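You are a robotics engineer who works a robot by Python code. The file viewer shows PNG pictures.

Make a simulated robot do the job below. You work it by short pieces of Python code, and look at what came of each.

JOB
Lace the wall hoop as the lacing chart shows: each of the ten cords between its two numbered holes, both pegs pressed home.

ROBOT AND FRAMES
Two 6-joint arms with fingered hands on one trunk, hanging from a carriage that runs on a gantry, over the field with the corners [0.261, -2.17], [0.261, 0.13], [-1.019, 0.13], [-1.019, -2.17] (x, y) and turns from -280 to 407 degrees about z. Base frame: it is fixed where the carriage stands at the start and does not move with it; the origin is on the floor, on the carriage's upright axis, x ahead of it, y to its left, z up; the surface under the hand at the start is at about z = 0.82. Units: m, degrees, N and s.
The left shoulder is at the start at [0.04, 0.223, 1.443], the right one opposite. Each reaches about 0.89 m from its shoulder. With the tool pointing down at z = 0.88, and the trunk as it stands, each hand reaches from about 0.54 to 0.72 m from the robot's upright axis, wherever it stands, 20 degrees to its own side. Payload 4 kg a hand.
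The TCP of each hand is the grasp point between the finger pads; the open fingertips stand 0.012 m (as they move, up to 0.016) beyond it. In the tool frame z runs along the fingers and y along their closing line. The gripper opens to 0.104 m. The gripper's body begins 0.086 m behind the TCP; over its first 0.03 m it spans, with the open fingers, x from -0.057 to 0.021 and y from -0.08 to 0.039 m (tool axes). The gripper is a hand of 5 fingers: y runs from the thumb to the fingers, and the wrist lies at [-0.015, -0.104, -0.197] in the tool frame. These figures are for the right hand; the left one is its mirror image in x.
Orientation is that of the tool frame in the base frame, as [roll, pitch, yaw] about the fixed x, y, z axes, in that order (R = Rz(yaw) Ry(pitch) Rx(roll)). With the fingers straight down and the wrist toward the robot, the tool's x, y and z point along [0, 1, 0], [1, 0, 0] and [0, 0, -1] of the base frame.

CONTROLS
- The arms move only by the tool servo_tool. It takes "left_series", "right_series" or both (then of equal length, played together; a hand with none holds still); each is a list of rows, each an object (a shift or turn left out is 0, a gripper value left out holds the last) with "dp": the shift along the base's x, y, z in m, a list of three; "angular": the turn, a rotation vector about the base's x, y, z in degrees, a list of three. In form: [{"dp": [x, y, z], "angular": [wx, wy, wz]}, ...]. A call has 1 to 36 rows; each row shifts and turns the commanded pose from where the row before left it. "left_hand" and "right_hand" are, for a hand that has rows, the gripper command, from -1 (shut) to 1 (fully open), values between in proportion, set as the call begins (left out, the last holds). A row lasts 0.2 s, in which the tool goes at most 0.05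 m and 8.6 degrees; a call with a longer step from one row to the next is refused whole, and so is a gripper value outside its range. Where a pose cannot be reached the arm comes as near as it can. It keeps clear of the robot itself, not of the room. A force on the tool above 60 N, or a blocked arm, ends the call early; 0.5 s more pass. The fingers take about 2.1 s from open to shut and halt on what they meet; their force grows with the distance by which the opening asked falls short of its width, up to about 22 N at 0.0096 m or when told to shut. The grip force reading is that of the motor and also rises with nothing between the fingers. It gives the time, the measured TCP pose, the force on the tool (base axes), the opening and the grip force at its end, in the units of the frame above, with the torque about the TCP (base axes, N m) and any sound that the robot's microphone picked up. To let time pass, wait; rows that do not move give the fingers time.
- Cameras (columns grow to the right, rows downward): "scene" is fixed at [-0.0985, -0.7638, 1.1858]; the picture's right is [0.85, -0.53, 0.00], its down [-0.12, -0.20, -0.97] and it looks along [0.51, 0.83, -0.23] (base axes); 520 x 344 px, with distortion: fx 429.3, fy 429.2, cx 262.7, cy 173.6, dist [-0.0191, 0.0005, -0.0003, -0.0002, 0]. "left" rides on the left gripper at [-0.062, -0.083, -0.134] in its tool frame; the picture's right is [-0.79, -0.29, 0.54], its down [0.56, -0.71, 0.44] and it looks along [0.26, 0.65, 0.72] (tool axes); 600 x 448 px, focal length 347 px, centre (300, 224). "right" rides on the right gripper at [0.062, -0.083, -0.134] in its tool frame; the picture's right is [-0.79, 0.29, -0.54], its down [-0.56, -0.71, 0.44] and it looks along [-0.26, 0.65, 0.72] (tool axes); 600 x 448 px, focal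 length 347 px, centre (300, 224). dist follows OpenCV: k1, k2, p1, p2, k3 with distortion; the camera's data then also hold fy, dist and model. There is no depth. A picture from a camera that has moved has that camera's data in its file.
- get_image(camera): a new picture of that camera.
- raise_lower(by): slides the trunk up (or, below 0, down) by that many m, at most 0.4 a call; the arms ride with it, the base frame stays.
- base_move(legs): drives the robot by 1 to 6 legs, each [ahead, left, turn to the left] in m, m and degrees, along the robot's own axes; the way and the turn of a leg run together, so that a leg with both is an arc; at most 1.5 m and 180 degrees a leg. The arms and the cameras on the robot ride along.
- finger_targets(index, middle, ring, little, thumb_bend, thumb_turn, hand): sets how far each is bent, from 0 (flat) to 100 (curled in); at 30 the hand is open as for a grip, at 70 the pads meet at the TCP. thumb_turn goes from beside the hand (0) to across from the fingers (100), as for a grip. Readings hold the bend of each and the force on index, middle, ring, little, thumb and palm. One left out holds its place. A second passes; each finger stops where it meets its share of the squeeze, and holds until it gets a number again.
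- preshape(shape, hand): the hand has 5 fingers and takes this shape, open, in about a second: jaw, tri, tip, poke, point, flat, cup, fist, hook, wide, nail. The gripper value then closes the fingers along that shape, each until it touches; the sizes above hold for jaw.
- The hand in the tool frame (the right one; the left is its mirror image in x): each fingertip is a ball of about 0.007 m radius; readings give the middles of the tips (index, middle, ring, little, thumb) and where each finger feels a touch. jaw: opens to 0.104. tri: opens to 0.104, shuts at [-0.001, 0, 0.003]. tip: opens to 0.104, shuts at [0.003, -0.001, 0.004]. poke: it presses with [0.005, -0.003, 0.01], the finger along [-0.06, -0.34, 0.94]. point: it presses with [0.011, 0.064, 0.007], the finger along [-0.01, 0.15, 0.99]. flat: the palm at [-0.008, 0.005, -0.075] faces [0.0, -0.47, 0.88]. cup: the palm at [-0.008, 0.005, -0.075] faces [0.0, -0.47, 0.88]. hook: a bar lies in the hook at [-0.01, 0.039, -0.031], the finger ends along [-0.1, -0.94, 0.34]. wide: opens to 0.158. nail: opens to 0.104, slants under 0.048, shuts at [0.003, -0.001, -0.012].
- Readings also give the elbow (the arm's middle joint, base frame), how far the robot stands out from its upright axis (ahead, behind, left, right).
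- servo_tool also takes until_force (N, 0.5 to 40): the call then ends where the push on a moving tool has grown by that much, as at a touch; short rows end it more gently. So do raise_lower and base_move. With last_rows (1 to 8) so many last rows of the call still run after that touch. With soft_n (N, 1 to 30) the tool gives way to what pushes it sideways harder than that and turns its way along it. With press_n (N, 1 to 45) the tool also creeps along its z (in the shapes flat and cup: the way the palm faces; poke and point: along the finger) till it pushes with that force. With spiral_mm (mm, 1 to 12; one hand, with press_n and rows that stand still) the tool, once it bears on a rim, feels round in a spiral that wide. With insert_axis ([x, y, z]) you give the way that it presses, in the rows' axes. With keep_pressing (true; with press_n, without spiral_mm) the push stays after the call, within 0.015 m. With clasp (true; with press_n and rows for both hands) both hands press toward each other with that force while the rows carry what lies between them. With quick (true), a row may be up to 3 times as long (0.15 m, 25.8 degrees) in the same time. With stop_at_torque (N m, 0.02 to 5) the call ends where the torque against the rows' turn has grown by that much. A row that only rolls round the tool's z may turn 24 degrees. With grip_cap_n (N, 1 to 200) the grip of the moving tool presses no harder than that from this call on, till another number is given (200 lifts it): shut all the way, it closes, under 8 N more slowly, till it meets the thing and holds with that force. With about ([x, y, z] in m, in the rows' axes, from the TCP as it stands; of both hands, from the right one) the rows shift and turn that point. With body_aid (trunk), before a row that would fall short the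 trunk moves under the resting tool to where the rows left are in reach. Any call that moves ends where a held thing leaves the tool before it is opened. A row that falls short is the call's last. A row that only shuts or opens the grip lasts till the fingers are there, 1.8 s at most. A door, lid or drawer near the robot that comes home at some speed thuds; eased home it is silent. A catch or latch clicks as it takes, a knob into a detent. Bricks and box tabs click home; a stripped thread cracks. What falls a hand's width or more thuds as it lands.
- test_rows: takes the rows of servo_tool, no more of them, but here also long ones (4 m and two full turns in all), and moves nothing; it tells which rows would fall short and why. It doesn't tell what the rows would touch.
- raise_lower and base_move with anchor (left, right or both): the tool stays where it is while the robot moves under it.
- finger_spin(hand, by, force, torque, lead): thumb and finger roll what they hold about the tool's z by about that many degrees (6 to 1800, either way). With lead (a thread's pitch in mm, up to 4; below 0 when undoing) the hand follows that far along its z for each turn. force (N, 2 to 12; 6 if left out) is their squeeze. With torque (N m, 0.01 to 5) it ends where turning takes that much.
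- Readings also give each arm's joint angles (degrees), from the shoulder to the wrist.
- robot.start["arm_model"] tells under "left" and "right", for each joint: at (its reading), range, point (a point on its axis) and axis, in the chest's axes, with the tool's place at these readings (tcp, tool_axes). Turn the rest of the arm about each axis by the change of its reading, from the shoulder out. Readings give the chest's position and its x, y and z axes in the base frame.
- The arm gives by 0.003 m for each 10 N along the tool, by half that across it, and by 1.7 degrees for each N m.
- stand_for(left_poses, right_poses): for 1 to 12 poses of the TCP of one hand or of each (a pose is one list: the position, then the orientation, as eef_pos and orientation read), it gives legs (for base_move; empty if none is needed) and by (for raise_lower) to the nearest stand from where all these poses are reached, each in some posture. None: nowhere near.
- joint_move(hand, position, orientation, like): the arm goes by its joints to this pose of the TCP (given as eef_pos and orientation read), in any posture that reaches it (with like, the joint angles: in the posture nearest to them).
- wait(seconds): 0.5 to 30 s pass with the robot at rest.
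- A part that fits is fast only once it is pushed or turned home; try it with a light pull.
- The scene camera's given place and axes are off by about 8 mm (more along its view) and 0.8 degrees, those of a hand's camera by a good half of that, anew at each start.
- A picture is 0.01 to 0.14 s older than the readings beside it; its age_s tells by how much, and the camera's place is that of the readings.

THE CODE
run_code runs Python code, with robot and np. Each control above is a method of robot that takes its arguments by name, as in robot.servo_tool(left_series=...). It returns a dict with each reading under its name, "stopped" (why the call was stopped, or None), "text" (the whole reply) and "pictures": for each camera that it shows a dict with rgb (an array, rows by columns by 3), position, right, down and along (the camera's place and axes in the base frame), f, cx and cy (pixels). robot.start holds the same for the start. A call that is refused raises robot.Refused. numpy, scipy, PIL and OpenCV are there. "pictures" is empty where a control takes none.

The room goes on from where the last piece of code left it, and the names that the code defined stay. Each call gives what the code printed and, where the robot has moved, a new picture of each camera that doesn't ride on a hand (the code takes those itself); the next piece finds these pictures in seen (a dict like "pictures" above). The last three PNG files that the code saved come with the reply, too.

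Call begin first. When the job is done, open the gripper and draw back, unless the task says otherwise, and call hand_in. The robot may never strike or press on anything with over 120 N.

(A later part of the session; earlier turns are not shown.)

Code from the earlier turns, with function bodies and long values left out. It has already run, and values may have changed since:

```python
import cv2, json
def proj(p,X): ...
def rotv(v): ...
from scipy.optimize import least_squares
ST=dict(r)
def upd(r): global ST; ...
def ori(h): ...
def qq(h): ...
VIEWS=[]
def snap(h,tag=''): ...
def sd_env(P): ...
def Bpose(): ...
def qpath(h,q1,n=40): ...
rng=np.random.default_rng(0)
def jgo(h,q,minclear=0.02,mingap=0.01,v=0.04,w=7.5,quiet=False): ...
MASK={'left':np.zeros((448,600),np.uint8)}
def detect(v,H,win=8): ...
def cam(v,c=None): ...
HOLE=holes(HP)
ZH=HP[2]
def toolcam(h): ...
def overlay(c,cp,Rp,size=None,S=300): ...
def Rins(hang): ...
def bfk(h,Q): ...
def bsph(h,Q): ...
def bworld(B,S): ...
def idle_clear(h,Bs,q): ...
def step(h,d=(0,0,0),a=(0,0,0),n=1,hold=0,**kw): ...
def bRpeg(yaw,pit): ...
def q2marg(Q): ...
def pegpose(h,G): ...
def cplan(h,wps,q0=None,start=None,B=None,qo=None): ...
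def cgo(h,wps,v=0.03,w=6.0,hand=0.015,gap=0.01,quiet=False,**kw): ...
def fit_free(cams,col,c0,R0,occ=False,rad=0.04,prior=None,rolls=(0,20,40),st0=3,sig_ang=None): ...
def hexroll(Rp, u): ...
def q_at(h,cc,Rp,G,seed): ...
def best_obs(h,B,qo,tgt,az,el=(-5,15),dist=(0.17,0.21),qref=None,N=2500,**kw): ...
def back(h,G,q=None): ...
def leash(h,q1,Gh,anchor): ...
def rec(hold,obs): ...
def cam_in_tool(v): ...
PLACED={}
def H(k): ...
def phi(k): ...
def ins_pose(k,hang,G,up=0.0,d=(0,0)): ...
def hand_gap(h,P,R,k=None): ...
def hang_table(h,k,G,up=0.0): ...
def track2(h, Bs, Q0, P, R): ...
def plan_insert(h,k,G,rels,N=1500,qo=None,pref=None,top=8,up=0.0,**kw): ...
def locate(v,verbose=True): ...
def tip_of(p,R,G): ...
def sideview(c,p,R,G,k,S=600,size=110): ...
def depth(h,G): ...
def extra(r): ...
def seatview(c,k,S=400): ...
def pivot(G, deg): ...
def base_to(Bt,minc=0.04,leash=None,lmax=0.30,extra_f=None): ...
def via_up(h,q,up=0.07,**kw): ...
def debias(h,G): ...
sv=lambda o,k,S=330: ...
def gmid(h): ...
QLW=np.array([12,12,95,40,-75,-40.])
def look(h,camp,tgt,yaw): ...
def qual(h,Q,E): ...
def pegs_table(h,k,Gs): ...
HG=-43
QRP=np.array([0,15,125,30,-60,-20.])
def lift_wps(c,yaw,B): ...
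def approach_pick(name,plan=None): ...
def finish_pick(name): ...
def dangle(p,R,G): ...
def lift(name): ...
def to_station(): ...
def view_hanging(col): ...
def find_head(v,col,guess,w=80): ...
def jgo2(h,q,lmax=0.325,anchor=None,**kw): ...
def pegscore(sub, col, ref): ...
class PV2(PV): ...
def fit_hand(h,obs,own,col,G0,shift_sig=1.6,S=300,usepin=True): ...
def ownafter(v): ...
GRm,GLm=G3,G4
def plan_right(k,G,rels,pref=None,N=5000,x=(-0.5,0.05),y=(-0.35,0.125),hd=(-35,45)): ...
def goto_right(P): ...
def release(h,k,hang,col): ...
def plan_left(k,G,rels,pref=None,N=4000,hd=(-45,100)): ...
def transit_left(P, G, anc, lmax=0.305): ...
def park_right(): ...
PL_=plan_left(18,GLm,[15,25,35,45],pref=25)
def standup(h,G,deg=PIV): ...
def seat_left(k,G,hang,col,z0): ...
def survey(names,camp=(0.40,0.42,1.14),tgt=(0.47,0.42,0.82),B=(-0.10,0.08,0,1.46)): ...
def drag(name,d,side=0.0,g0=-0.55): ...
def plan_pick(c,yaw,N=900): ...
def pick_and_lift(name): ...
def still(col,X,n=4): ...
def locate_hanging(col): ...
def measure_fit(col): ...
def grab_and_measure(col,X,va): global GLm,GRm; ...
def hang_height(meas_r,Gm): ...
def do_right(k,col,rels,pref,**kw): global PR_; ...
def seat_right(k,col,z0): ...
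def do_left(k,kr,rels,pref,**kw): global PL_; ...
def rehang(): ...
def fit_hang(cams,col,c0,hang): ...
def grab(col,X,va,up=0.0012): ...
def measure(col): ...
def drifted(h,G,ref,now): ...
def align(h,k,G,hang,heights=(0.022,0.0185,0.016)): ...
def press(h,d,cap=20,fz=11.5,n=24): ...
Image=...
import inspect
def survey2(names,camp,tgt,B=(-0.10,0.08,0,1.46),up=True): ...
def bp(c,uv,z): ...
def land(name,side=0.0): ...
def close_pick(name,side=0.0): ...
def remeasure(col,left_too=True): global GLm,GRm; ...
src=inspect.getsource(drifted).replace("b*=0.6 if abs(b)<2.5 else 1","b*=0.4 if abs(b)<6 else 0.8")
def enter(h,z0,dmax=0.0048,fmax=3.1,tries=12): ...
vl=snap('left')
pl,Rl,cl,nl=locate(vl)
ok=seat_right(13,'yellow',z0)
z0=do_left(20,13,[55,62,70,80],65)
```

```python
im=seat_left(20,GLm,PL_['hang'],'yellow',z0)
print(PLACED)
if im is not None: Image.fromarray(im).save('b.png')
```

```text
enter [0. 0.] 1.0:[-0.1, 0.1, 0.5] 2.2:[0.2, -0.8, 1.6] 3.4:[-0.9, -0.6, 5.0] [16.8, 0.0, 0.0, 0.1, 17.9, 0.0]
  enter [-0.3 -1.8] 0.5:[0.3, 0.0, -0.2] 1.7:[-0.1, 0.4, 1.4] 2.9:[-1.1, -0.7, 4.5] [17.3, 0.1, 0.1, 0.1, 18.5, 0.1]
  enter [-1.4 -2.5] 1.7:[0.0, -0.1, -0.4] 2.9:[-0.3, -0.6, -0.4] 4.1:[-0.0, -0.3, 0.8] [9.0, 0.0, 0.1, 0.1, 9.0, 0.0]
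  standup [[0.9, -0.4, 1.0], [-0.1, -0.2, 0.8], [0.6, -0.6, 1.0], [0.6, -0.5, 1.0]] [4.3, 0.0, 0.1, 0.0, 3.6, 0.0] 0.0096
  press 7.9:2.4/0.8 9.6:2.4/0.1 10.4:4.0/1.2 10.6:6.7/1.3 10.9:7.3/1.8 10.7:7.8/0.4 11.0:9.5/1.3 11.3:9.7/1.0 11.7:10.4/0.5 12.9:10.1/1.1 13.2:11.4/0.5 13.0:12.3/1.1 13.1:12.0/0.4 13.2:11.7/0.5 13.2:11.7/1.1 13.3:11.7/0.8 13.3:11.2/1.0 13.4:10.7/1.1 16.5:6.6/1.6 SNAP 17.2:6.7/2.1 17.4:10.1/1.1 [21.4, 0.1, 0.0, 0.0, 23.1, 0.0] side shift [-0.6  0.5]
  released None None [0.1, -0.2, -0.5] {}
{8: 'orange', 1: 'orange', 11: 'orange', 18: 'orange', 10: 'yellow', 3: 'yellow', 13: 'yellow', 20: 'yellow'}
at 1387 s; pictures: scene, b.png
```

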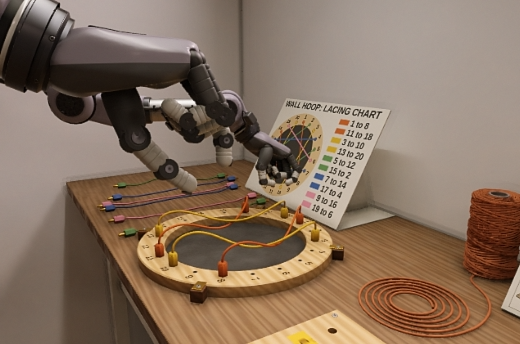

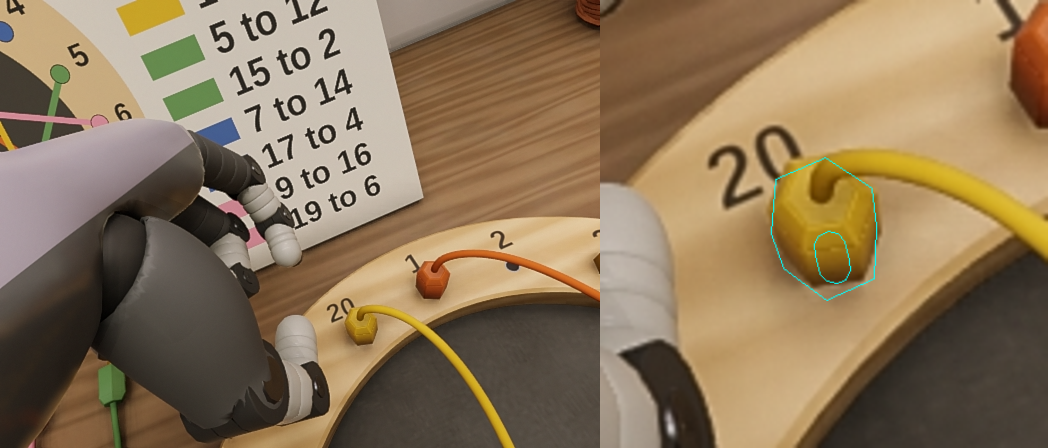

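```python
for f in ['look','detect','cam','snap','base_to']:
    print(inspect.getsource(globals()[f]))
step('left',[0,0,0.06],n=3); upd(robot.raise_lower(by=float(1.50-Bpose()[3]))); jgo('left',QLW,quiet=True); base_to((-0.2,-0.28,0,1.50))
OV=[]
for camp,tgt in [((0.24,0.10,1.13),(0.27,0.10,0.84)),((0.30,0.02,1.11),(0.36,0.02,0.84)),((0.16,0.16,1.10),(0.17,0.16,0.84))]:
    try: OV.append(look('left',camp,tgt,0))
    except RuntimeError as e: print(e)
Image.fromarray(np.hstack([v['rgb'] for v in OV])).save('a.png')
```

```text
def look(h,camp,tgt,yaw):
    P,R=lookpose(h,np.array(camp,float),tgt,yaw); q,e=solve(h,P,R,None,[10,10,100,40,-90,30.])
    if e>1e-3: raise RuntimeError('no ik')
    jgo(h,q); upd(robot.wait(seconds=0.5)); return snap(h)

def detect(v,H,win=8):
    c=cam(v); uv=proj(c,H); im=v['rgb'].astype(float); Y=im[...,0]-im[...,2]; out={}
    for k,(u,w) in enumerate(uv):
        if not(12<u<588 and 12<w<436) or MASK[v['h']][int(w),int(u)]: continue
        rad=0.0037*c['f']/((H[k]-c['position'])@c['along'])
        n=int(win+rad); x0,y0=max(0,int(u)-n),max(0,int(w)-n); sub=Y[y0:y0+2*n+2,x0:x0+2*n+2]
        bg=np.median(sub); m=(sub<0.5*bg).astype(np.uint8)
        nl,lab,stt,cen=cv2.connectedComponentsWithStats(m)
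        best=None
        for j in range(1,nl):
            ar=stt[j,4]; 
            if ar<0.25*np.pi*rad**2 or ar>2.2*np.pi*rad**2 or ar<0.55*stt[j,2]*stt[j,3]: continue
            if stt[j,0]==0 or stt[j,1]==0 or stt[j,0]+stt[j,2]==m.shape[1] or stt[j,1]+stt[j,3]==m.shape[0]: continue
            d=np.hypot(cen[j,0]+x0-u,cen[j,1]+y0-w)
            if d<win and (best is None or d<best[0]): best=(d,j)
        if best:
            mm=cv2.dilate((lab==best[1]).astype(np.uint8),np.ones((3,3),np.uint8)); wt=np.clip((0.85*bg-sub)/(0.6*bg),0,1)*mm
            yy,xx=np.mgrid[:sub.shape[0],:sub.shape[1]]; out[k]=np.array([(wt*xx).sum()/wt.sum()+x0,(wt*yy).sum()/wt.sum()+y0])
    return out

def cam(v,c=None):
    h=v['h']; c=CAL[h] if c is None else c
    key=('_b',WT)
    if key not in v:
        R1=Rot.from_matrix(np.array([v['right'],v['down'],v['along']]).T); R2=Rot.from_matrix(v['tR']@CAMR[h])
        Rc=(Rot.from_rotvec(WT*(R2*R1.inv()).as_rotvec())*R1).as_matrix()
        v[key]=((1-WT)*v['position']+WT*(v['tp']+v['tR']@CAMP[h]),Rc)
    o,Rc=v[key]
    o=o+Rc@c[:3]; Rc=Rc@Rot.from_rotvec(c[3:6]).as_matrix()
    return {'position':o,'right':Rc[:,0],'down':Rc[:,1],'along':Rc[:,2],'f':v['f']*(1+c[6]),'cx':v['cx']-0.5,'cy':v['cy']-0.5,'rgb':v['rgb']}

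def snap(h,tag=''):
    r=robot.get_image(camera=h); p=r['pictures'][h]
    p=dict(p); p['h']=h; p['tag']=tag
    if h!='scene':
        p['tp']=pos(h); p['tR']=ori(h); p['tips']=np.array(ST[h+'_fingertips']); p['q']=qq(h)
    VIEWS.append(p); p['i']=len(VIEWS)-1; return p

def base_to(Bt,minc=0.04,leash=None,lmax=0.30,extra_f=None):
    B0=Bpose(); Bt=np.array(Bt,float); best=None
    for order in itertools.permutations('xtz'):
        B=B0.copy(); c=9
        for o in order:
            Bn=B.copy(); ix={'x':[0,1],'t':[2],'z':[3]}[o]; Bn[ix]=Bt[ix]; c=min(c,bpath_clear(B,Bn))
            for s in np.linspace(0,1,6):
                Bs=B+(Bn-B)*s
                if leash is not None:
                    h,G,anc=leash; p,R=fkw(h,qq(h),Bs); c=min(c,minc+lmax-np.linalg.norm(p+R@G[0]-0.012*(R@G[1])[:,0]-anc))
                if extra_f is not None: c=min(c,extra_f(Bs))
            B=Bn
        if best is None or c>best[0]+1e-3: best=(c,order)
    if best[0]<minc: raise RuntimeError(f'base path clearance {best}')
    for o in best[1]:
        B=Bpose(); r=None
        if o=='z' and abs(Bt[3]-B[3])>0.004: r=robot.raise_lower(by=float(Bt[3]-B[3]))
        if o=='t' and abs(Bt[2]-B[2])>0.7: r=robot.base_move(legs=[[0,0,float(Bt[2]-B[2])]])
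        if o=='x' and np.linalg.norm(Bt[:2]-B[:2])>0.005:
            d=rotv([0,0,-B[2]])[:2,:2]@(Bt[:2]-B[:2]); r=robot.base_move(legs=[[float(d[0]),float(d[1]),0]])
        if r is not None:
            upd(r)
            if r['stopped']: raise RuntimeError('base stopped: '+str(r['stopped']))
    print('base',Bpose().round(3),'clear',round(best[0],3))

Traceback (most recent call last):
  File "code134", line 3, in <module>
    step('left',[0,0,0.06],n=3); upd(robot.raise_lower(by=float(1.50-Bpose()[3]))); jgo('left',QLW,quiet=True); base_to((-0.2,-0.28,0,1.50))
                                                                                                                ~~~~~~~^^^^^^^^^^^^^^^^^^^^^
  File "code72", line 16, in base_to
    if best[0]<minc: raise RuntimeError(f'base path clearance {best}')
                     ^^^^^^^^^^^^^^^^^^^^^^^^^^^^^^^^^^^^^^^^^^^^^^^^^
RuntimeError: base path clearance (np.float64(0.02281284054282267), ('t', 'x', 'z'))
at 1392 s; pictures: scene
```

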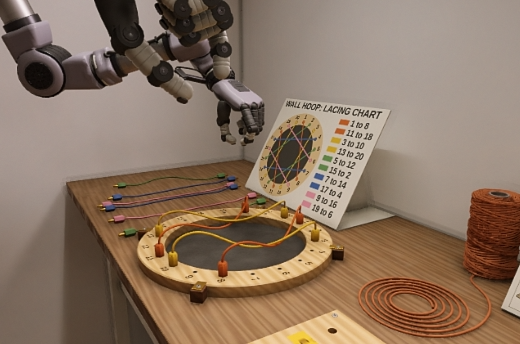

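```python
base_to((-0.2,-0.14,0,1.50))
OV=[]
for camp,tgt in [((0.24,0.10,1.13),(0.27,0.10,0.84)),((0.30,0.02,1.11),(0.36,0.02,0.84)),((0.16,0.16,1.10),(0.17,0.16,0.84)),((0.14,0.02,1.11),(0.15,0.02,0.84))]:
    try: OV.append(look('left',camp,tgt,0))
    except RuntimeError as e: print(e)
ims=[v['rgb'] for v in OV]+[np.zeros_like(OV[0]['rgb'])]*(4-len(OV))
Image.fromarray(np.vstack([np.hstack(ims[:2]),np.hstack(ims[2:])])).save('a.png')
```

```text
base [-0.2   -0.142  0.195  1.498] clear 0.161
left jgo None q [  3.9   7.7  95.6  22.8 -88.8  35.9] dq 0.4 t 1398.8
left jgo None q [ 13.9  -4.4  79.1  10.9 -76.3  32.1] dq 0.2 t 1400.3
left jgo None q [ -9.6  20.1 102.   34.5 -84.1  37.6] dq 0.2 t 1402.4
left jgo None q [-11.7  -7.4 108.4   7.7 -90.7  32.9] dq 0.7 t 1404.1
at 1405 s; pictures: scene, a.png
```

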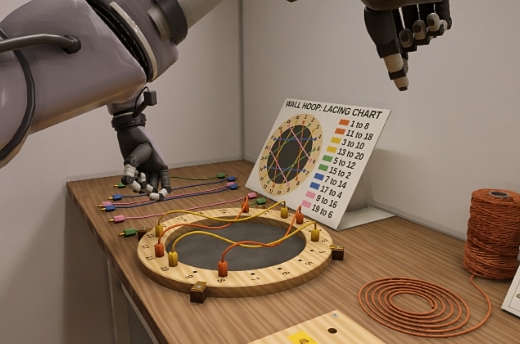

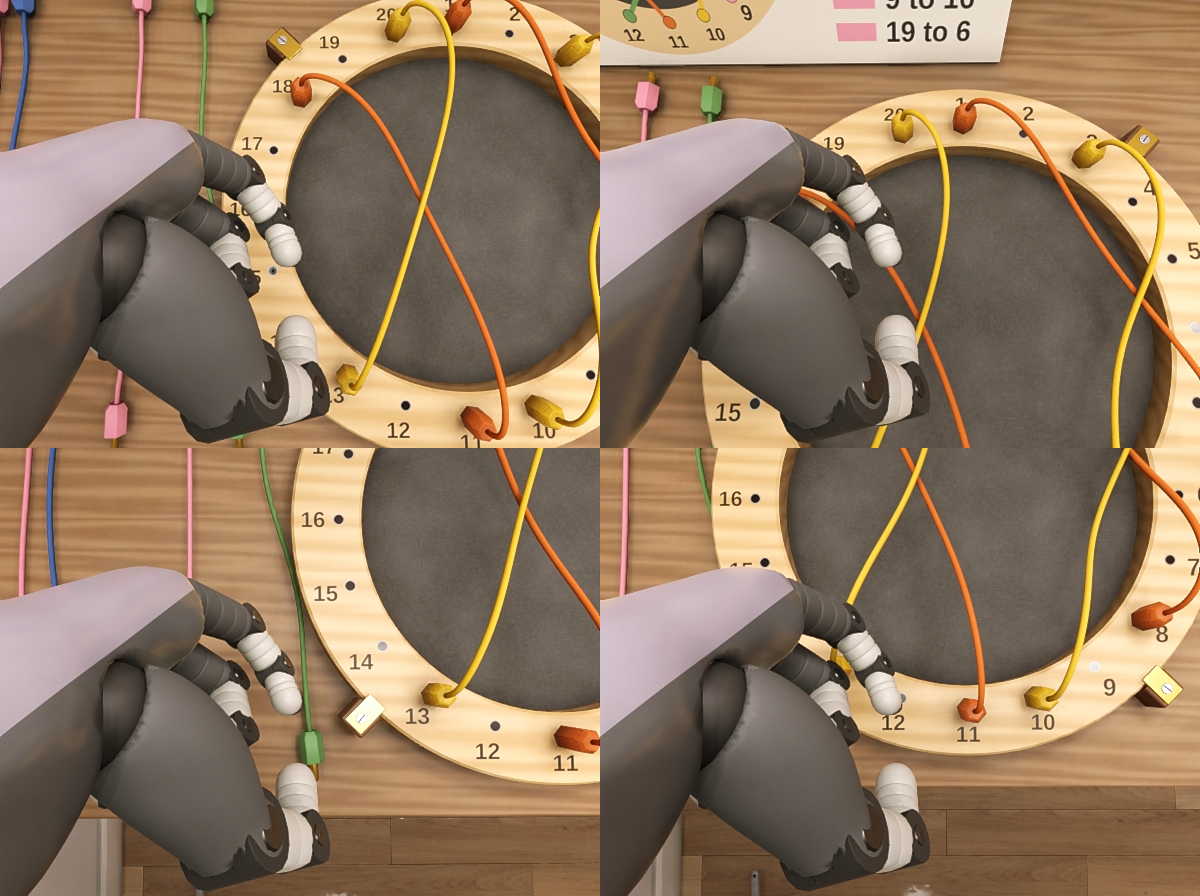

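```python
import time
t0=time.time()
CEN=np.array([0.2834,-0.0299]); DIG=np.array([np.r_[CEN+(H(k)[:2]-CEN)*0.1825/0.160,ZH] for k in range(1,21)])
RES=0.0003
def ortho(c,k,n,rgb=None):
    g=(np.arange(n)-(n-1)/2)*RES; X_,Y_=np.meshgrid(g,g)  # rows: -x, cols: -y
    P=DIG[k]+np.stack([-Y_,-X_,0*X_],-1).reshape(-1,3); uv=proj(c,P).reshape(n,n,2).astype(np.float32)
    return cv2.remap(c['rgb'] if rgb is None else rgb,uv[...,0],uv[...,1],cv2.INTER_CUBIC),uv
def inview(c,h,k,uv):
    if (DIG[k]-c['position'])@c['along']<0.08: return False
    u=uv[::8,::8].reshape(-1,2)
    if u[:,0].min()<2 or u[:,0].max()>597 or u[:,1].min()<2 or u[:,1].max()>445: return False
    return True
cands={k:[] for k in range(20)}; nv=0
for v in VIEWS:
    if v['h']=='scene': continue
    c=cam(v)
    if c['position'][2]<0.92 or c['along'][2]>-0.45: continue
    d=detect(v,HOLE,4)
    if len(d)<4: continue
    P0=dict(PLACED)
    if v['i']<40: PLACED.clear()
    try: p,R,cc,n=locate(v,False)
    finally: PLACED.update(P0)
    if n<4: continue
    nv+=1
    for k in range(20):
        dv=cc['position']-DIG[k]; dist=np.linalg.norm(dv); el=dv[2]/dist
        if el<0.55 or dist>0.48: continue
        pt,uv=ortho(cc,k,80)
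        if not inview(cc,v['h'],k,uv): continue
        if MASK[v['h']][uv[::4,::4,1].astype(int),uv[::4,::4,0].astype(int)].mean()>0.02: continue
        g=pt[...,1].astype(np.float32); g/=np.percentile(g,70)
        cands[k].append((dist/np.sqrt(el),g,v['i']))
print(nv,{k+1:len(x) for k,x in cands.items()},time.time()-t0)
TPL={}
for k in range(20):
    if not cands[k]: continue
    cs=sorted(cands[k],key=lambda x:x[0])[:24]; A=np.array([x[1] for x in cs]); med=np.median(A,0)
    sc=np.array([np.corrcoef(a.ravel(),med.ravel())[0,1] for a in A]); good=np.argsort(-sc)[:max(1,min(8,len(A)//2))]
    TPL[k]=np.median(A[good],0).astype(np.float32)
tiles=[np.clip(TPL.get(k,np.zeros((80,80)))*200,0,255).astype(np.uint8) for k in range(20)]
Image.fromarray(cv2.resize(np.vstack([np.hstack(tiles[:10]),np.hstack(tiles[10:])]),None,fx=2,fy=2)).save('a.png')
```

```text
96 {1: 14, 2: 10, 3: 10, 4: 9, 5: 10, 6: 8, 7: 7, 8: 13, 9: 17, 10: 20, 11: 26, 12: 28, 13: 35, 14: 43, 15: 37, 16: 37, 17: 38, 18: 35, 19: 16, 20: 13} 3.9560208320617676
at 1405 s; pictures: a.png
```

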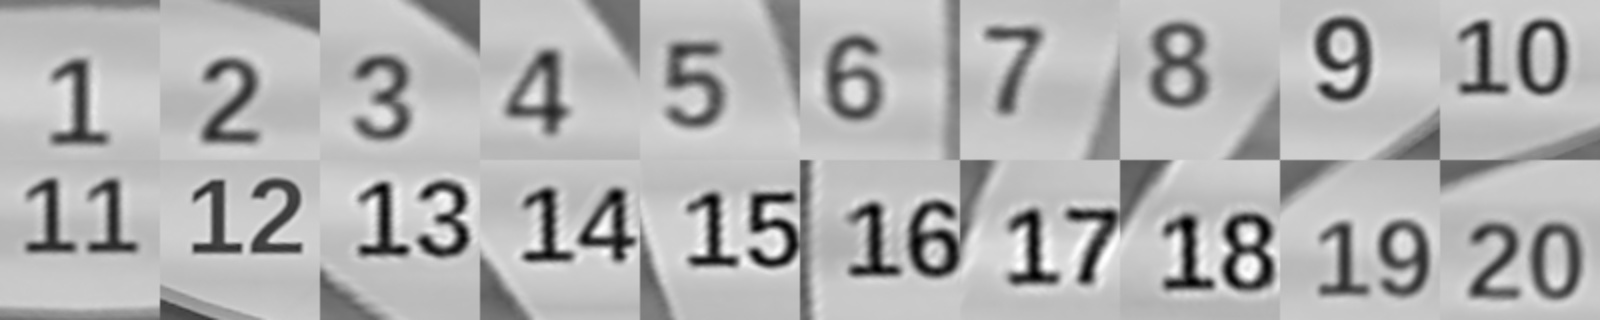

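```python
DIG=np.array([np.r_[CEN+(H(k)[:2]-CEN)*0.179/0.160,ZH] for k in range(1,21)])
cands={k:[] for k in range(20)}; LOC={}
for v in VIEWS:
    if v['h']=='scene': continue
    c=cam(v)
    if c['position'][2]<0.92 or c['along'][2]>-0.45: continue
    if len(detect(v,HOLE,4))<4: continue
    P0=dict(PLACED)
    if v['i']<40: PLACED.clear()
    try: p,R,cc,n=locate(v,False)
    finally: PLACED.update(P0)
    if n<4: continue
    LOC[v['i']]=(p,R,n)
    for k in range(20):
        dv=cc['position']-DIG[k]; dist=np.linalg.norm(dv); el=dv[2]/dist
        if el<0.55 or dist>0.48: continue
        pt,uv=ortho(cc,k,80)
        if not inview(cc,v['h'],k,uv): continue
        if MASK[v['h']][uv[::4,::4,1].astype(int),uv[::4,::4,0].astype(int)].mean()>0.02: continue
        g=pt[...,1].astype(np.float32); g/=np.percentile(g,70); cands[k].append((dist/np.sqrt(el),g,v['i']))
TPL={}
for k in range(20):
    cs=sorted(cands[k],key=lambda x:x[0])[:24]; A=np.array([x[1] for x in cs]); med=np.median(A,0)
    sc=np.array([np.corrcoef(a.ravel(),med.ravel())[0,1] for a in A]); good=np.argsort(-sc)[:max(1,min(8,len(A)//2))]
    T_=np.median(A[good],0).astype(np.float32); w=22 if k<9 else 33; TPL[k]=cv2.GaussianBlur(T_,(0,0),1.2)[40-27:40+27,40-w:40+w]
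def detect_digits(v,c=None,thr=0.86):
    c=cam(v) if c is None else c; out={}
    for k in range(20):
        dv=c['position']-DIG[k]; dist=np.linalg.norm(dv)
        if dv[2]/dist<0.3 or dist>0.45 or -dv@c['along']<0.08: continue
        uv0=proj(c,DIG[k])
        if not(14<uv0[0]<586 and 14<uv0[1]<434) or MASK[v['h']][int(uv0[1]),int(uv0[0])]: continue
        pt,uv=ortho(c,k,110); g=cv2.GaussianBlur(pt[...,1].astype(np.float32),(0,0),1.2); T_=TPL[k]
        m=cv2.matchTemplate(g,T_,cv2.TM_CCOEFF_NORMED); j=np.unravel_index(m.argmax(),m.shape)
        if m.max()<thr or min(j)==0 or j[0]==m.shape[0]-1 or j[1]==m.shape[1]-1: continue
        sub=lambda a,b,c_:0.5*(a-c_)/(a-2*b+c_); dy=j[0]+sub(*m[j[0]-1:j[0]+2,j[1]])-(m.shape[0]-1)/2; dx=j[1]+sub(*m[j[0],j[1]-1:j[1]+2])-(m.shape[1]-1)/2
        out[k]=proj(c,DIG[k]+np.array([-dy,-dx,0])*RES)
    return out
locate0=locate
def locate(v,verbose=True,holes_=True):
    d={k:uv for k,uv in detect(v,HOLE,5).items() if k+1 not in PLACED} if holes_ else {}; dd=detect_digits(v); c=cam(v); tc=toolcam(v['h'])
    Rc=np.array([c['right'],c['down'],c['along']]).T; Rt=np.array([tc['right'],tc['down'],tc['along']]).T
    R0=Rc@Rt.T; p0=c['position']-R0@tc['position']
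    def camx(x):
        R=rotv(x[3:]*0.08)@R0; p=p0+x[:3]*0.0007; M=R@Rt
        return dict(c,position=p+R@tc['position'],right=M[:,0],down=M[:,1],along=M[:,2]),p,R
    n=len(d)+len(dd)
    if n==0: return p0,R0,c,0
    P=np.array([HOLE[k] for k in d]+[DIG[k] for k in dd]); uv=np.array(list(d.values())+list(dd.values())); sg_=np.r_[[0.3]*len(d),[0.4]*len(dd)][:,None]
    def res(x):
        e=((proj(camx(x)[0],P)-uv)/sg_).ravel()
        return np.r_[np.sign(e)*np.sqrt(2*(np.sqrt(1+e*e)-1)),x]
    s=least_squares(res,np.zeros(6)); cc,p,R=camx(s.x); e=proj(cc,P)-uv
    if verbose: print('locate',v['h'],[k+1 for k in d],[k+1 for k in dd],'med px',np.median(np.linalg.norm(e,axis=1)).round(2),'vs reading mm',((p-v['tp'])*1000).round(1))
    return p,R,cc,n
for v in VIEWS[-45:]:
    if v['h']=='scene' or v['tp'][2]>0.90 or np.linalg.norm(v['tp'][:2]-CEN)>0.2: continue
    a=locate0(v,False); b=locate(v,False,False); c_=locate(v,False)
    print(v['i'],v['h'],'holes',a[3],((a[0]-v['tp'])*1000).round(1),'digits',b[3],((b[0]-v['tp'])*1000).round(1),'both',((c_[0]-v['tp'])*1000).round(1))
```

```text
211 right holes 6 [-0.5 -1.2 -0.1] digits 9 [-0.4 -1.2 -0.2] both [-0.5 -1.2 -0.1]
212 right holes 6 [-0.4 -1.   0. ] digits 10 [-0.4 -1.   0. ] both [-0.4 -1.1  0.1]
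213 right holes 7 [ 0.7 -0.3  0.2] digits 10 [ 0.7 -0.3  0.2] both [ 0.7 -0.3  0.3]
216 right holes 7 [-0.3 -0.1 -0.2] digits 10 [-0.3 -0.1 -0.2] both [-0.3 -0.1 -0.2]
220 right holes 8 [-0.1 -0.9 -0. ] digits 8 [-0. -1.  0.] both [-0.1 -1.   0. ]
221 right holes 7 [ 0.2 -0.6  0.7] digits 8 [ 0.3 -0.6  0.7] both [ 0.2 -0.6  0.7]
222 right holes 8 [-0.1 -0.6 -0.4] digits 8 [-0.  -0.6 -0.4] both [-0.1 -0.6 -0.4]
227 left holes 1 [ 0.   0.5 -0.6] digits 0 [ 0.1  0.1 -0.3] both [ 0.   0.5 -0.6]
228 left holes 1 [-0.9 -0.6  0.5] digits 0 [-0.2  0.1  0.1] both [-0.9 -0.6  0.5]
229 left holes 1 [-1.6  0.7 -0.7] digits 0 [-0.5  0.4 -0.1] both [-1.6  0.7 -0.7]
at 1405 s; pictures: none, as the robot has not moved
```

```python
jgo('left',QLW,quiet=True)
pick_and_lift('green1F')
X,va=locate_hanging('green')
```

```text
pick stand [-0.134 -0.094 -8.473  1.395] 0.98 1.2 hand [0.0378, 0.0289, 0.0112]
base [-0.135 -0.094 -8.685  1.395] clear 0.149
green1F [0.4751 0.1889] 2.2 7.0 moved mm [-0.9  0.7]
down [[0.4752, 0.1702, 0.8261], [0.4731, 0.211, 0.8277]] [1.0, 0.1, 0.1, 0.0, 0.2, 0.0] ['left_touch: [[-0.0107, 0.0152, -0.0051], -, -, -, -]']
t 1425.4 w 0.0125 gf 2.9 ff [2.4, 0.0, 0.0, 0.0, 2.3, 0.1] F [0.6, -0.5, -0.3] [-0.0067  0.0115 -0.0128] [ 0.0002 -0.0163 -0.0135] ['left_touch: [[-0.0055, 0.006, -0.0124], -, -, -, [-0.0025, -0.0115, -0.0111]]'] None
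t 1440.3 w 0.0092 gf 8.4 ff [7.6, 0.1, 0.0, 0.1, 7.7, 0.1] F [-1.0, -0.5, -0.5] [-0.0065  0.0098 -0.0108] [-0.0006 -0.015  -0.0132] ['left_touch: [[-0.0049, 0.0062, -0.0111], -, -, -, [-0.0019, -0.0101, -0.009]]'] None
base [-0.17  -0.029  0.011  1.53 ] clear 0.094
hanging clear 0.107 0.952
left jgo None q [  63.6  -14.9   68.9   25.4 -105.4    2.5] dq 0.6 t 1453.6
base [-0.331 -0.032  0.017  1.529] clear 0.145
t 1455.3 w 0.0102 gf 8.8 ff [8.3, 0.0, 0.0, 0.1, 8.5, 0.0] F [0.1, 1.1, -0.1] [-0.0066  0.0101 -0.0125] [-0.0006 -0.015  -0.0132] ['left_touch: [[-0.0038, 0.0054, -0.0098], -, -, -, [-0.0017, -0.0099, -0.0094]]'] None
swing px [0. 0. 0. 0.] at [ 0.2877 -0.0365  1.0927] [0.35, 0.35]
at 1474 s; pictures: scene, a.png
```

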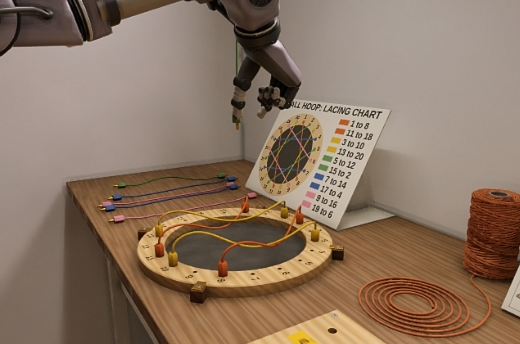

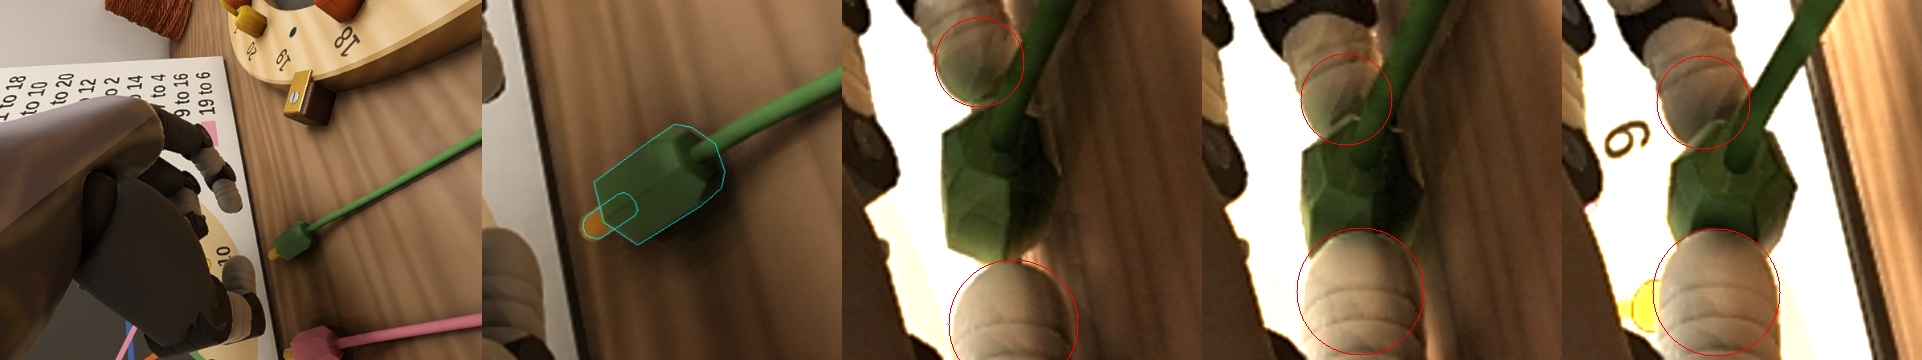

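```python
v=snap('right'); Image.fromarray(np.hstack([v['rgb'],overlay(cam(v),X,Rins(HG),S=448)])).save('a.png')
```

```text
at 1474 s; pictures: a.png
```

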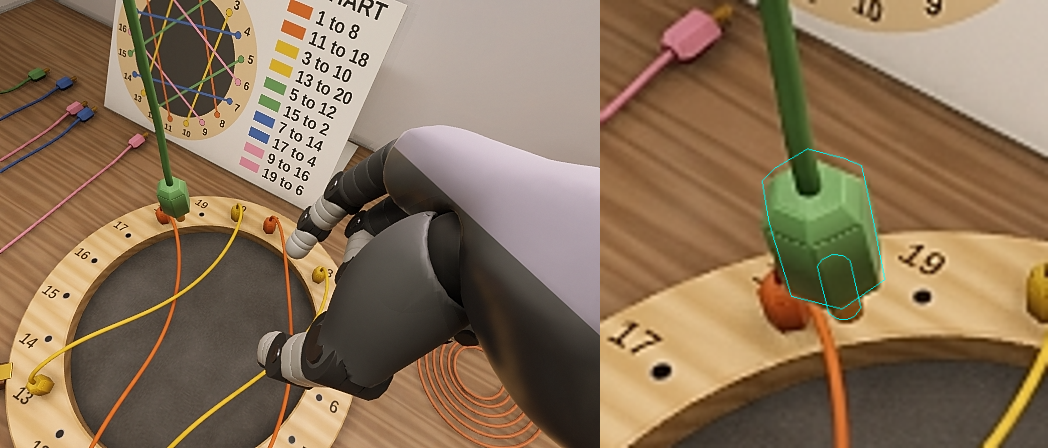

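```python
grab_and_measure('green',X,va)
for k,rels,hd in [(5,[0,15,30,45],(-35,45)),(12,[0,15,30],(-60,45))]:
    try: plan_right(k,GRm,rels,N=8000,hd=hd)
    except Exception as e: print(k,e)
for k,rels in [(12,[45,52,60]),(5,[80,95,110,125])]:
    try: plan_left(k,GLm,rels,N=6000)
    except Exception as e: print(k,e)
```

```text
height 1.0896 seen 1.0927
hang fit [-2.5 -0.4  0. ] 10.9 flat off -16
centre by [-0.3 -0.8  0.3] flat off -21
t 1484.5 w 0.0112 gf 14.0 ff [12.7, 0.0, 0.1, 0.0, 12.7, 0.0] F [0.24, -0.07, -0.1] [0.0056 0.0099 0.0047] [-0.002  -0.0136  0.0019] ['right_touch: [[0.0057, 0.0067, 0.0036], -, -, -, [-0.0003, -0.0087, 0.0028]]'] None
left in hand: d [ 2.2  1.8 -1.9] tip [ 2.1  0.8 -0.2] tilt [-3.8 -2.1] roll 37 shifts [ 1.1  1.8 -1.8  3.9] score [8.6, 11.3, 4.6]
right in hand: d [-0.4 -1.7  1.6] tip [-0.5 -2.4  2.5] tilt [-2.  -1.5] roll 25 shifts [-0.6  1.8  1.9 -0.2] score [7.3, 9.6, 4.4]
right plan 5 B [-0.291 -0.099 10.054  1.431] rel 15.0 scores 1.01 0.93 qR [ 31.   4.  49.  38. -55. -17.] qL [ 44.  -6.  43.  40. -73. -19.] gaps [14. 47. 56.] n 2651
right plan 12 B [-0.513  0.078 22.361  1.431] rel 30.0 scores 0.45 -0.2 qR [ 26.  -9.  41. -52. -71. 146.] qL [ 41. -22.  49.  21. -63.   1.] gaps [ 13.   1. 292.] n 2
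left plan 12 B [-0.048 -0.488 23.739  1.42 ] rel 52.0 score 1.09 q [-18.   2.  91. -48. -57. 146.] [ -9.   2.  90. -35. -78. 123.] gaps [  2.   8. 225.]
left plan 5 B [ -0.208  -0.119 -22.635   1.401] rel 95.0 score 1.0 q [ 33.   4.  48.  51. -82. -32.] [ 21.  -1.  71.  31. -75. -32.] gaps [  0.  17. 100.]
at 1522 s; pictures: scene, b.png
```

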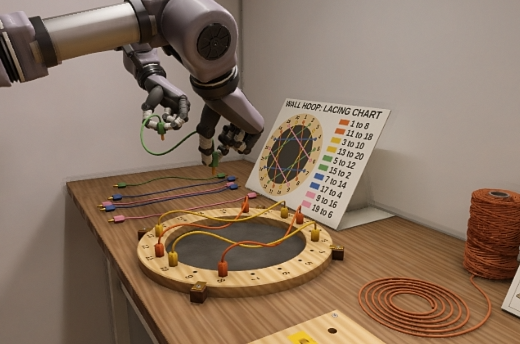

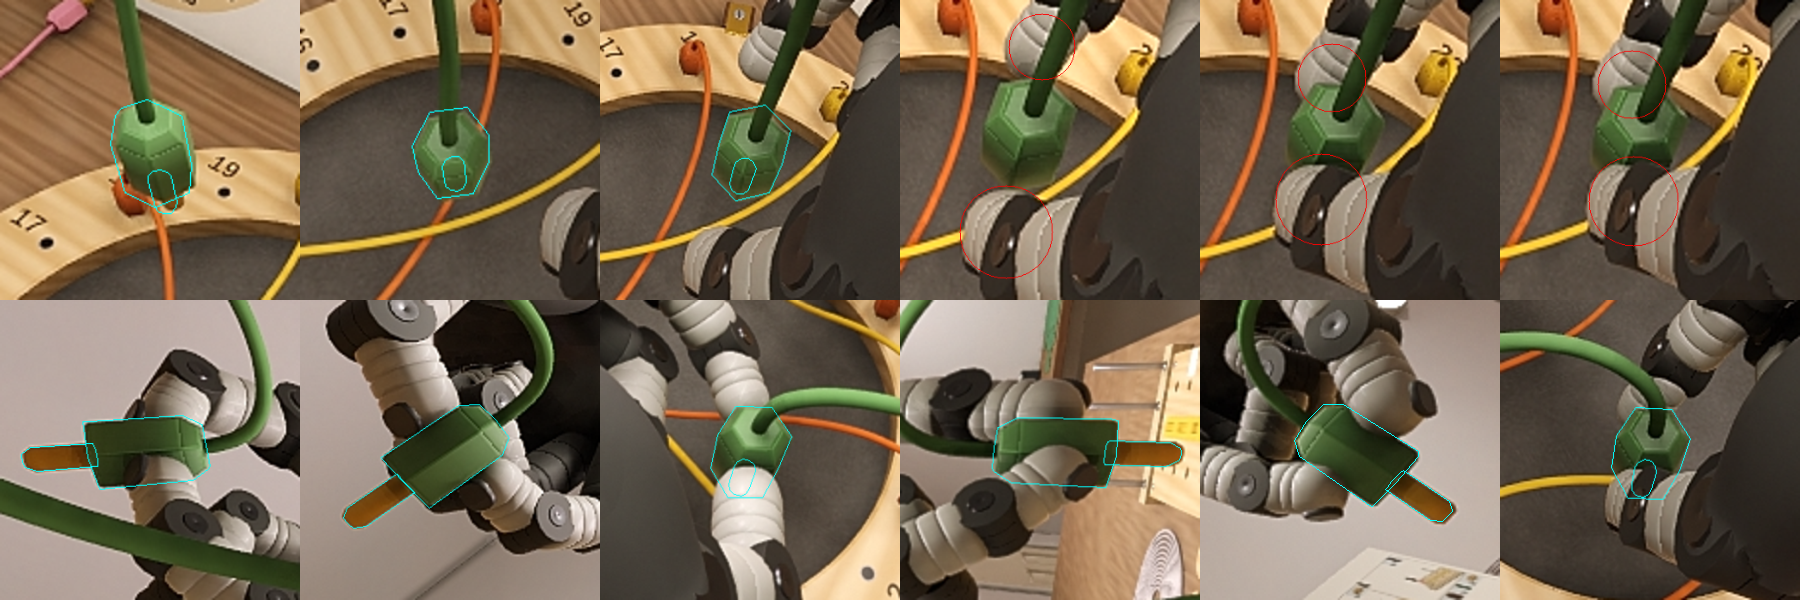

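```python
z0=do_right(5,'green',[15,30,45],25)
```

```text
right plan 5 B [-0.251 -0.051 -1.628  1.434] rel 15.0 scores 1.01 1.3 qR [ 34.  -3.  44.  36. -58. -25.] qL [ 32.   0.  62.  45. -83. -19.] gaps [14. 47. 56.] n 1638
base [-0.252 -0.051 -1.605  1.434] clear 0.105
  drift px [0.1 0. ] ncc 0.88 side mm 0.0 pivot deg 0.1
  tip over hole 5 [-0.2 -0.   7.3] marks 5 reading [-0.8  0.2  7.2]
  tip over hole 5 [-0.3  0.1  4. ] marks 5 reading [-0.4 -0.1  3.7]
  tip over hole 5 [-0.2 -0.   2.1] marks 5 reading [ 0.7 -1.4  2.2]
at 1533 s; pictures: scene, a.png
```

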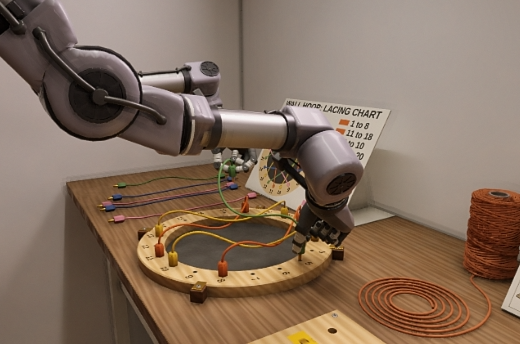

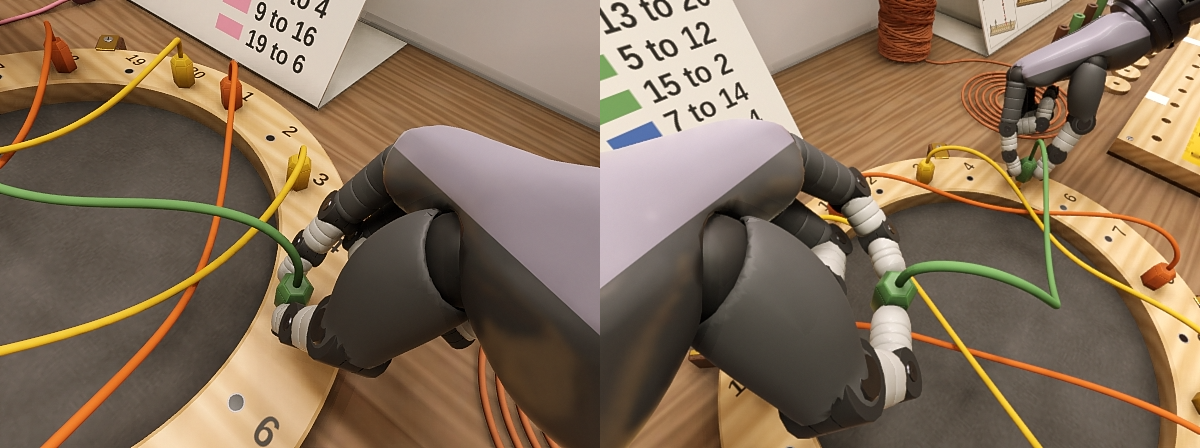

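```python
ok=seat_right(5,'green',z0); print(ok,PLACED)
```

```text
enter [0. 0.] 3.5:[-0.2, -0.7, 1.0] 4.7:[-1.0, -0.1, 1.5] 4.8:[-0.8, -0.8, 2.1] [12.7, 0.0, 0.0, 0.0, 13.7, 0.0]
  press 7.3:1.8/1.2 8.0:2.1/0.2 9.4:4.3/1.0 9.9:3.6/0.6 9.7:5.8/0.6 11.5:7.1/0.8 12.4:6.6/0.3 12.4:6.0/0.3 16.1:6.0/1.5 SNAP 15.9:7.2/1.3 16.0:8.1/1.6 16.2:10.0/1.4 [19.4, 0.0, 0.0, 0.0, 20.5, 0.0] side shift [-2.6  0. ]
  released None None [-0.6, -0.4, 0.4] {}
True {8: 'orange', 1: 'orange', 11: 'orange', 18: 'orange', 10: 'yellow', 3: 'yellow', 13: 'yellow', 20: 'yellow', 5: 'green'}
at 1555 s; pictures: scene, b.png
```

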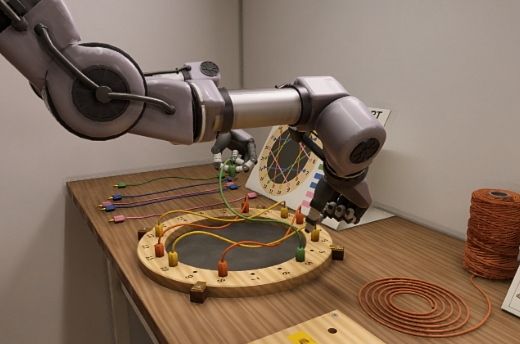

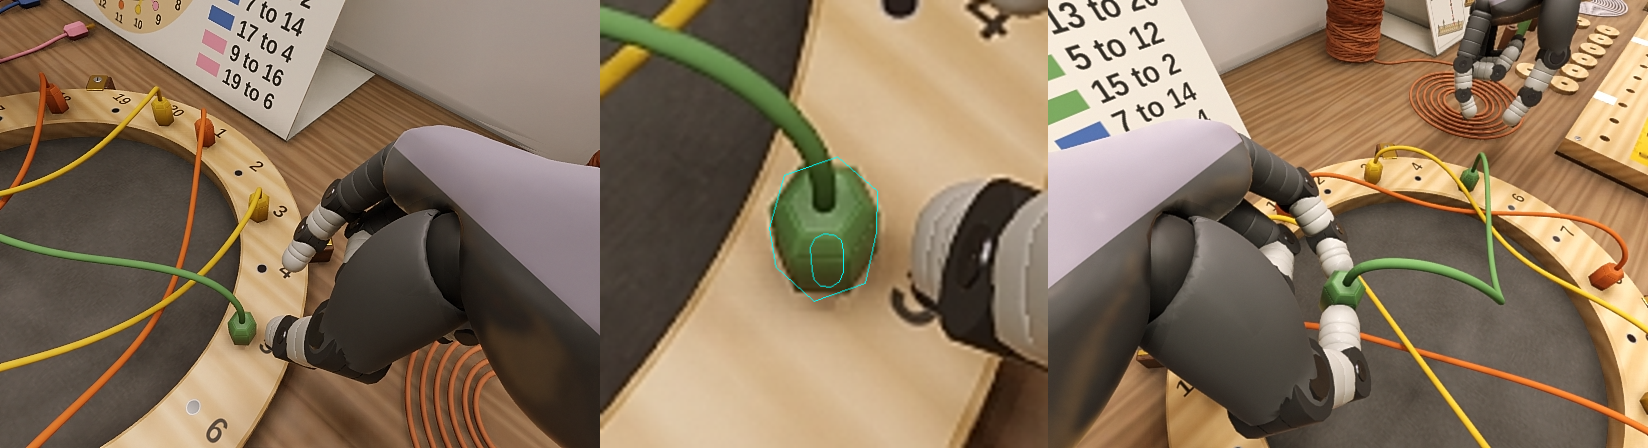

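```python
print({k:v for k,v in ST.items() if 'stands' in k or 'out' in k}); print(ST['text'][-1200:])
park_right()
for i in range(3): P_=plan_left(12,GLm,[45,52,58],pref=52,N=6000); print(np.linalg.norm(P_['B'][:2]-[-0.0985,-0.764]), idle_clear('right',P_['B'][None],QRP))
```

```text
{"right joints allow a turn about the tool's z of": [90.0, -20.0], 'stands out': [0.67, 0.094, 0.324, 0.321]}
0121], [0.0099, -0.0027, -0.0578], [0.0265, -0.0036, -0.0657], [0.0428, -0.0073, -0.0713], [-0.0003, -0.0147, -0.0131]]
left_touch: [[-0.005, 0.0065, -0.0098], -, -, -, [-0.0023, -0.0095, -0.01]]
left_joint angles: [32.6, 0.5, 0.0, 61.9, 45.1, -82.8, -19.5]
left_elbow: [0.0025, 0.1674, 1.1623]
right_eef_pos: [0.3499, -0.2076, 0.918]
right_orientation: [-174.8, -26.5, 108.0]
right_contact_force: [-0.6, -0.4, 0.4]
right_moment: [0.03, -0.03, -0.01]
right_grip_width: 0.0247
right_gripper_force: 0.0
right_shape: tip
right_bend: [61.0, 93.0, 95.0, 96.0, 61.0, 100.0]
right_finger forces: [0.0, 0.1, 0.0, 0.0, 0.0, 0.0]
right_fingertips: [[0.0072, 0.019, 0.0038], [-0.0102, -0.004, -0.0483], [-0.0263, -0.0064, -0.0546], [-0.0422, -0.0098, -0.0613], [-0.0003, -0.0204, 0.0036]]
right_joint angles: [32.2, -0.8, 0.0, 58.3, 34.2, -68.6, -18.2]
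right_elbow: [-0.0105, -0.2773, 1.1594]
right joints allow a turn about the tool's z of: [90.0, -20.0]
trunk travel left (down, up): [-0.687, 0.113]
robot x, y, heading: [-0.2511, -0.0514, -2.1]
stands out: [0.67, 0.094, 0.324, 0.321]
chest position: [-0.2518, -0.051, 1.4344]
chest axes: [[0.9996, -0.028, 0.0001], [0.028, 0.9996, 0.0], [-0.0001, 0.0, 1.0]]
left plan 12 B [-0.006 -0.485 24.678  1.439] rel 52.0 score 1.18 q [-23.   4.  90. -49. -52. 151.] [-14.   3.  91. -34. -74. 125.] gaps [  2.   8. 225.]
0.29413973306422275 [0.0794]
left plan 12 B [-0.046 -0.497 26.414  1.46 ] rel 52.0 score 1.05 q [-14.   1.  79. -52. -50. 151.] [ -5.   1.  79. -37. -71. 126.] gaps [  2.   8. 225.]
0.27257078516712413 [0.0842]
left plan 12 B [ 0.001 -0.497 29.659  1.447] rel 52.0 score 1.14 q [-19.   2.  85. -50. -48. 147.] [-10.   1.  86. -36. -71. 122.] gaps [  2.   8. 225.]
0.2853091439473021 [0.0785]
at 1557 s; pictures: scene
```

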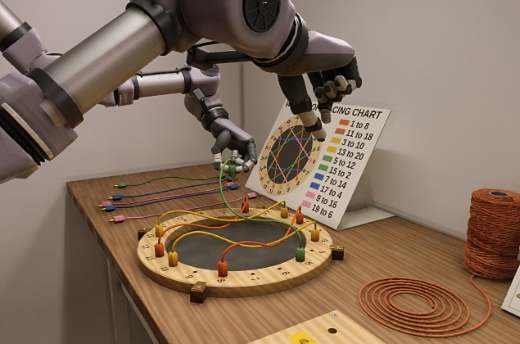

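```python
SC=np.array([-0.0985,-0.764,1.186]); hits=[]
for v in VIEWS:
    if v['h']=='scene': continue
    c=cam(v)
    for Pz in (SC,SC-[0,0,0.4]):
        if (Pz-c['position'])@c['along']<0.1: continue
        uv=proj(c,Pz)
        if 30<uv[0]<570 and 30<uv[1]<418 and not MASK[v['h']][int(uv[1]),int(uv[0])]: hits.append((v['i'],round(Pz[2],2),uv.round()))
print(len(hits),hits[:30])
ims=[]
for i,z,uv in hits[::max(1,len(hits)//4)][:4]:
    im=VIEWS[i]['rgb'].copy(); c=cam(VIEWS[i]); cv2.circle(im,tuple(int(x) for x in uv),12,(0,255,0),1); ims.append(im)
if ims: Image.fromarray(np.hstack(ims)).save('a.png')
```

```text
0 []
at 1557 s; pictures: none, as the robot has not moved
```

```python
tc=toolcam('right'); best=None; q0=qq('right'); B=Bpose()
Q=q0+rng.uniform(-1,1,(4000,6))*[25,25,30,90,70,90]; Q[:,1]=np.minimum(Q[:,1],q0[1]+5)
p,R,_,_=bfk('right',Q); Rw=rotv([0,0,B[2]]); pw=bworld(np.tile(B,(len(Q),1)),(p+R@tc['position'])[:,None])[:,0]
al=(Rw@R)@tc['along']; rt=(Rw@R)@tc['right']; dn=(Rw@R)@tc['down']; d=(SC-[0,0,0.08])-pw; z=(d*al).sum(1); u=300+347*(d*rt).sum(1)/z; w=224+347*(d*dn).sum(1)/z
S,r=bsph('right',Q); cl_=(sd_env(bworld(np.tile(B,(len(Q),1)),S))-r).min(1)
ok=(z>0.1)&(u>60)&(u<300)&(w>80)&(w<330)&(qual('right',Q,np.zeros(len(Q)))>0.5)&(cl_>0.1); print(ok.sum())
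i=np.where(ok)[0][np.argmin(np.abs(Q[ok]-q0).sum(1))]; print(q0,Q[i].round(),u[i],w[i])
jgo('right',Q[i]); v=snap('right'); im=v['rgb'].copy(); cv2.circle(im,tuple(int(x) for x in proj(cam(v),SC)),12,(0,255,0),1); Image.fromarray(im).save('a.png'); jgo('right',QRP)
```

```text
0
Traceback (most recent call last):
  File "code145", line 7, in <module>
    i=np.where(ok)[0][np.argmin(np.abs(Q[ok]-q0).sum(1))]; print(q0,Q[i].round(),u[i],w[i])
                      ~~~~~~~~~^^^^^^^^^^^^^^^^^^^^^^^^^
ValueError: attempt to get argmin of an empty sequence
at 1557 s; pictures: none, as the robot has not moved
```

```python
Q=q0+rng.uniform(-1,1,(30000,6))*[50,50,50,120,100,150]
p,R,_,_=bfk('right',Q); pw=bworld(np.tile(B,(len(Q),1)),(p+R@tc['position'])[:,None])[:,0]
al=(Rw@R)@tc['along']; rt=(Rw@R)@tc['right']; dn=(Rw@R)@tc['down']; d=(SC-[0,0,0.08])-pw; z=(d*al).sum(1); u=300+347*(d*rt).sum(1)/z; w=224+347*(d*dn).sum(1)/z
ok=(z>0.1)&(u>40)&(u<290)&(w>60)&(w<380); Q,u,w=Q[ok],u[ok],w[ok]
S,r=bsph('right',Q); cl_=(sd_env(bworld(np.tile(B,(len(Q),1)),S))-r).min(1)
ok=(qual('right',Q,np.zeros(len(Q)))>0.5)&(cl_>0.1); print(len(Q),ok.sum(),q0)
for i in np.where(ok)[0][np.argsort(np.abs(Q[ok]-q0).sum(1))[:5]]: print(Q[i].round(),u[i].round(),w[i].round(),cl_[i].round(2),qpath('right',Q[i],20)[1:])
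```

```text
631 15 [  0.2  15.  125.1  30.2 -60.5 -20. ]
[-34.   8. 130. -63. -85. -17.] 258.0 323.0 0.14 (array([0.2226, 0.1158]), np.float64(0.35616325169211316))
[  9.  -1. 134. -84. -96. -23.] 107.0 303.0 0.19 (array([0.2203, 0.1906]), np.float64(0.3309701946755529))
[   7.    8.  128.  -67. -106.  -48.] 124.0 284.0 0.16 (array([0.2197, 0.1589]), np.float64(0.3476163659862263))
[-27.  11. 126. -89. -83. -38.] 69.0 116.0 0.13 (array([0.2226, 0.1208]), np.float64(0.35616325169211316))
[  -8.    6.  131.  -84. -103.  -47.] 173.0 152.0 0.15 (array([0.2226, 0.1364]), np.float64(0.34702634261370174))
at 1557 s; pictures: none, as the robot has not moved
```

```python
jgo('right',np.array([-8,6,131,-84,-103,-47.])); v=snap('right'); im=v['rgb'].copy(); cv2.circle(im,tuple(int(x) for x in proj(cam(v),SC)),12,(0,255,0),1); Image.fromarray(im).save('a.png'); jgo('right',QRP)
```

```text
right jgo None q [  -7.9    5.7  131.1  -83.8 -103.1  -47.3] dq 0.3 t 1561.4
right jgo None q [  0.5  13.9 125.1  28.4 -61.1 -20.2] dq 1.6 t 1565.3
at 1565 s; pictures: scene, a.png
```

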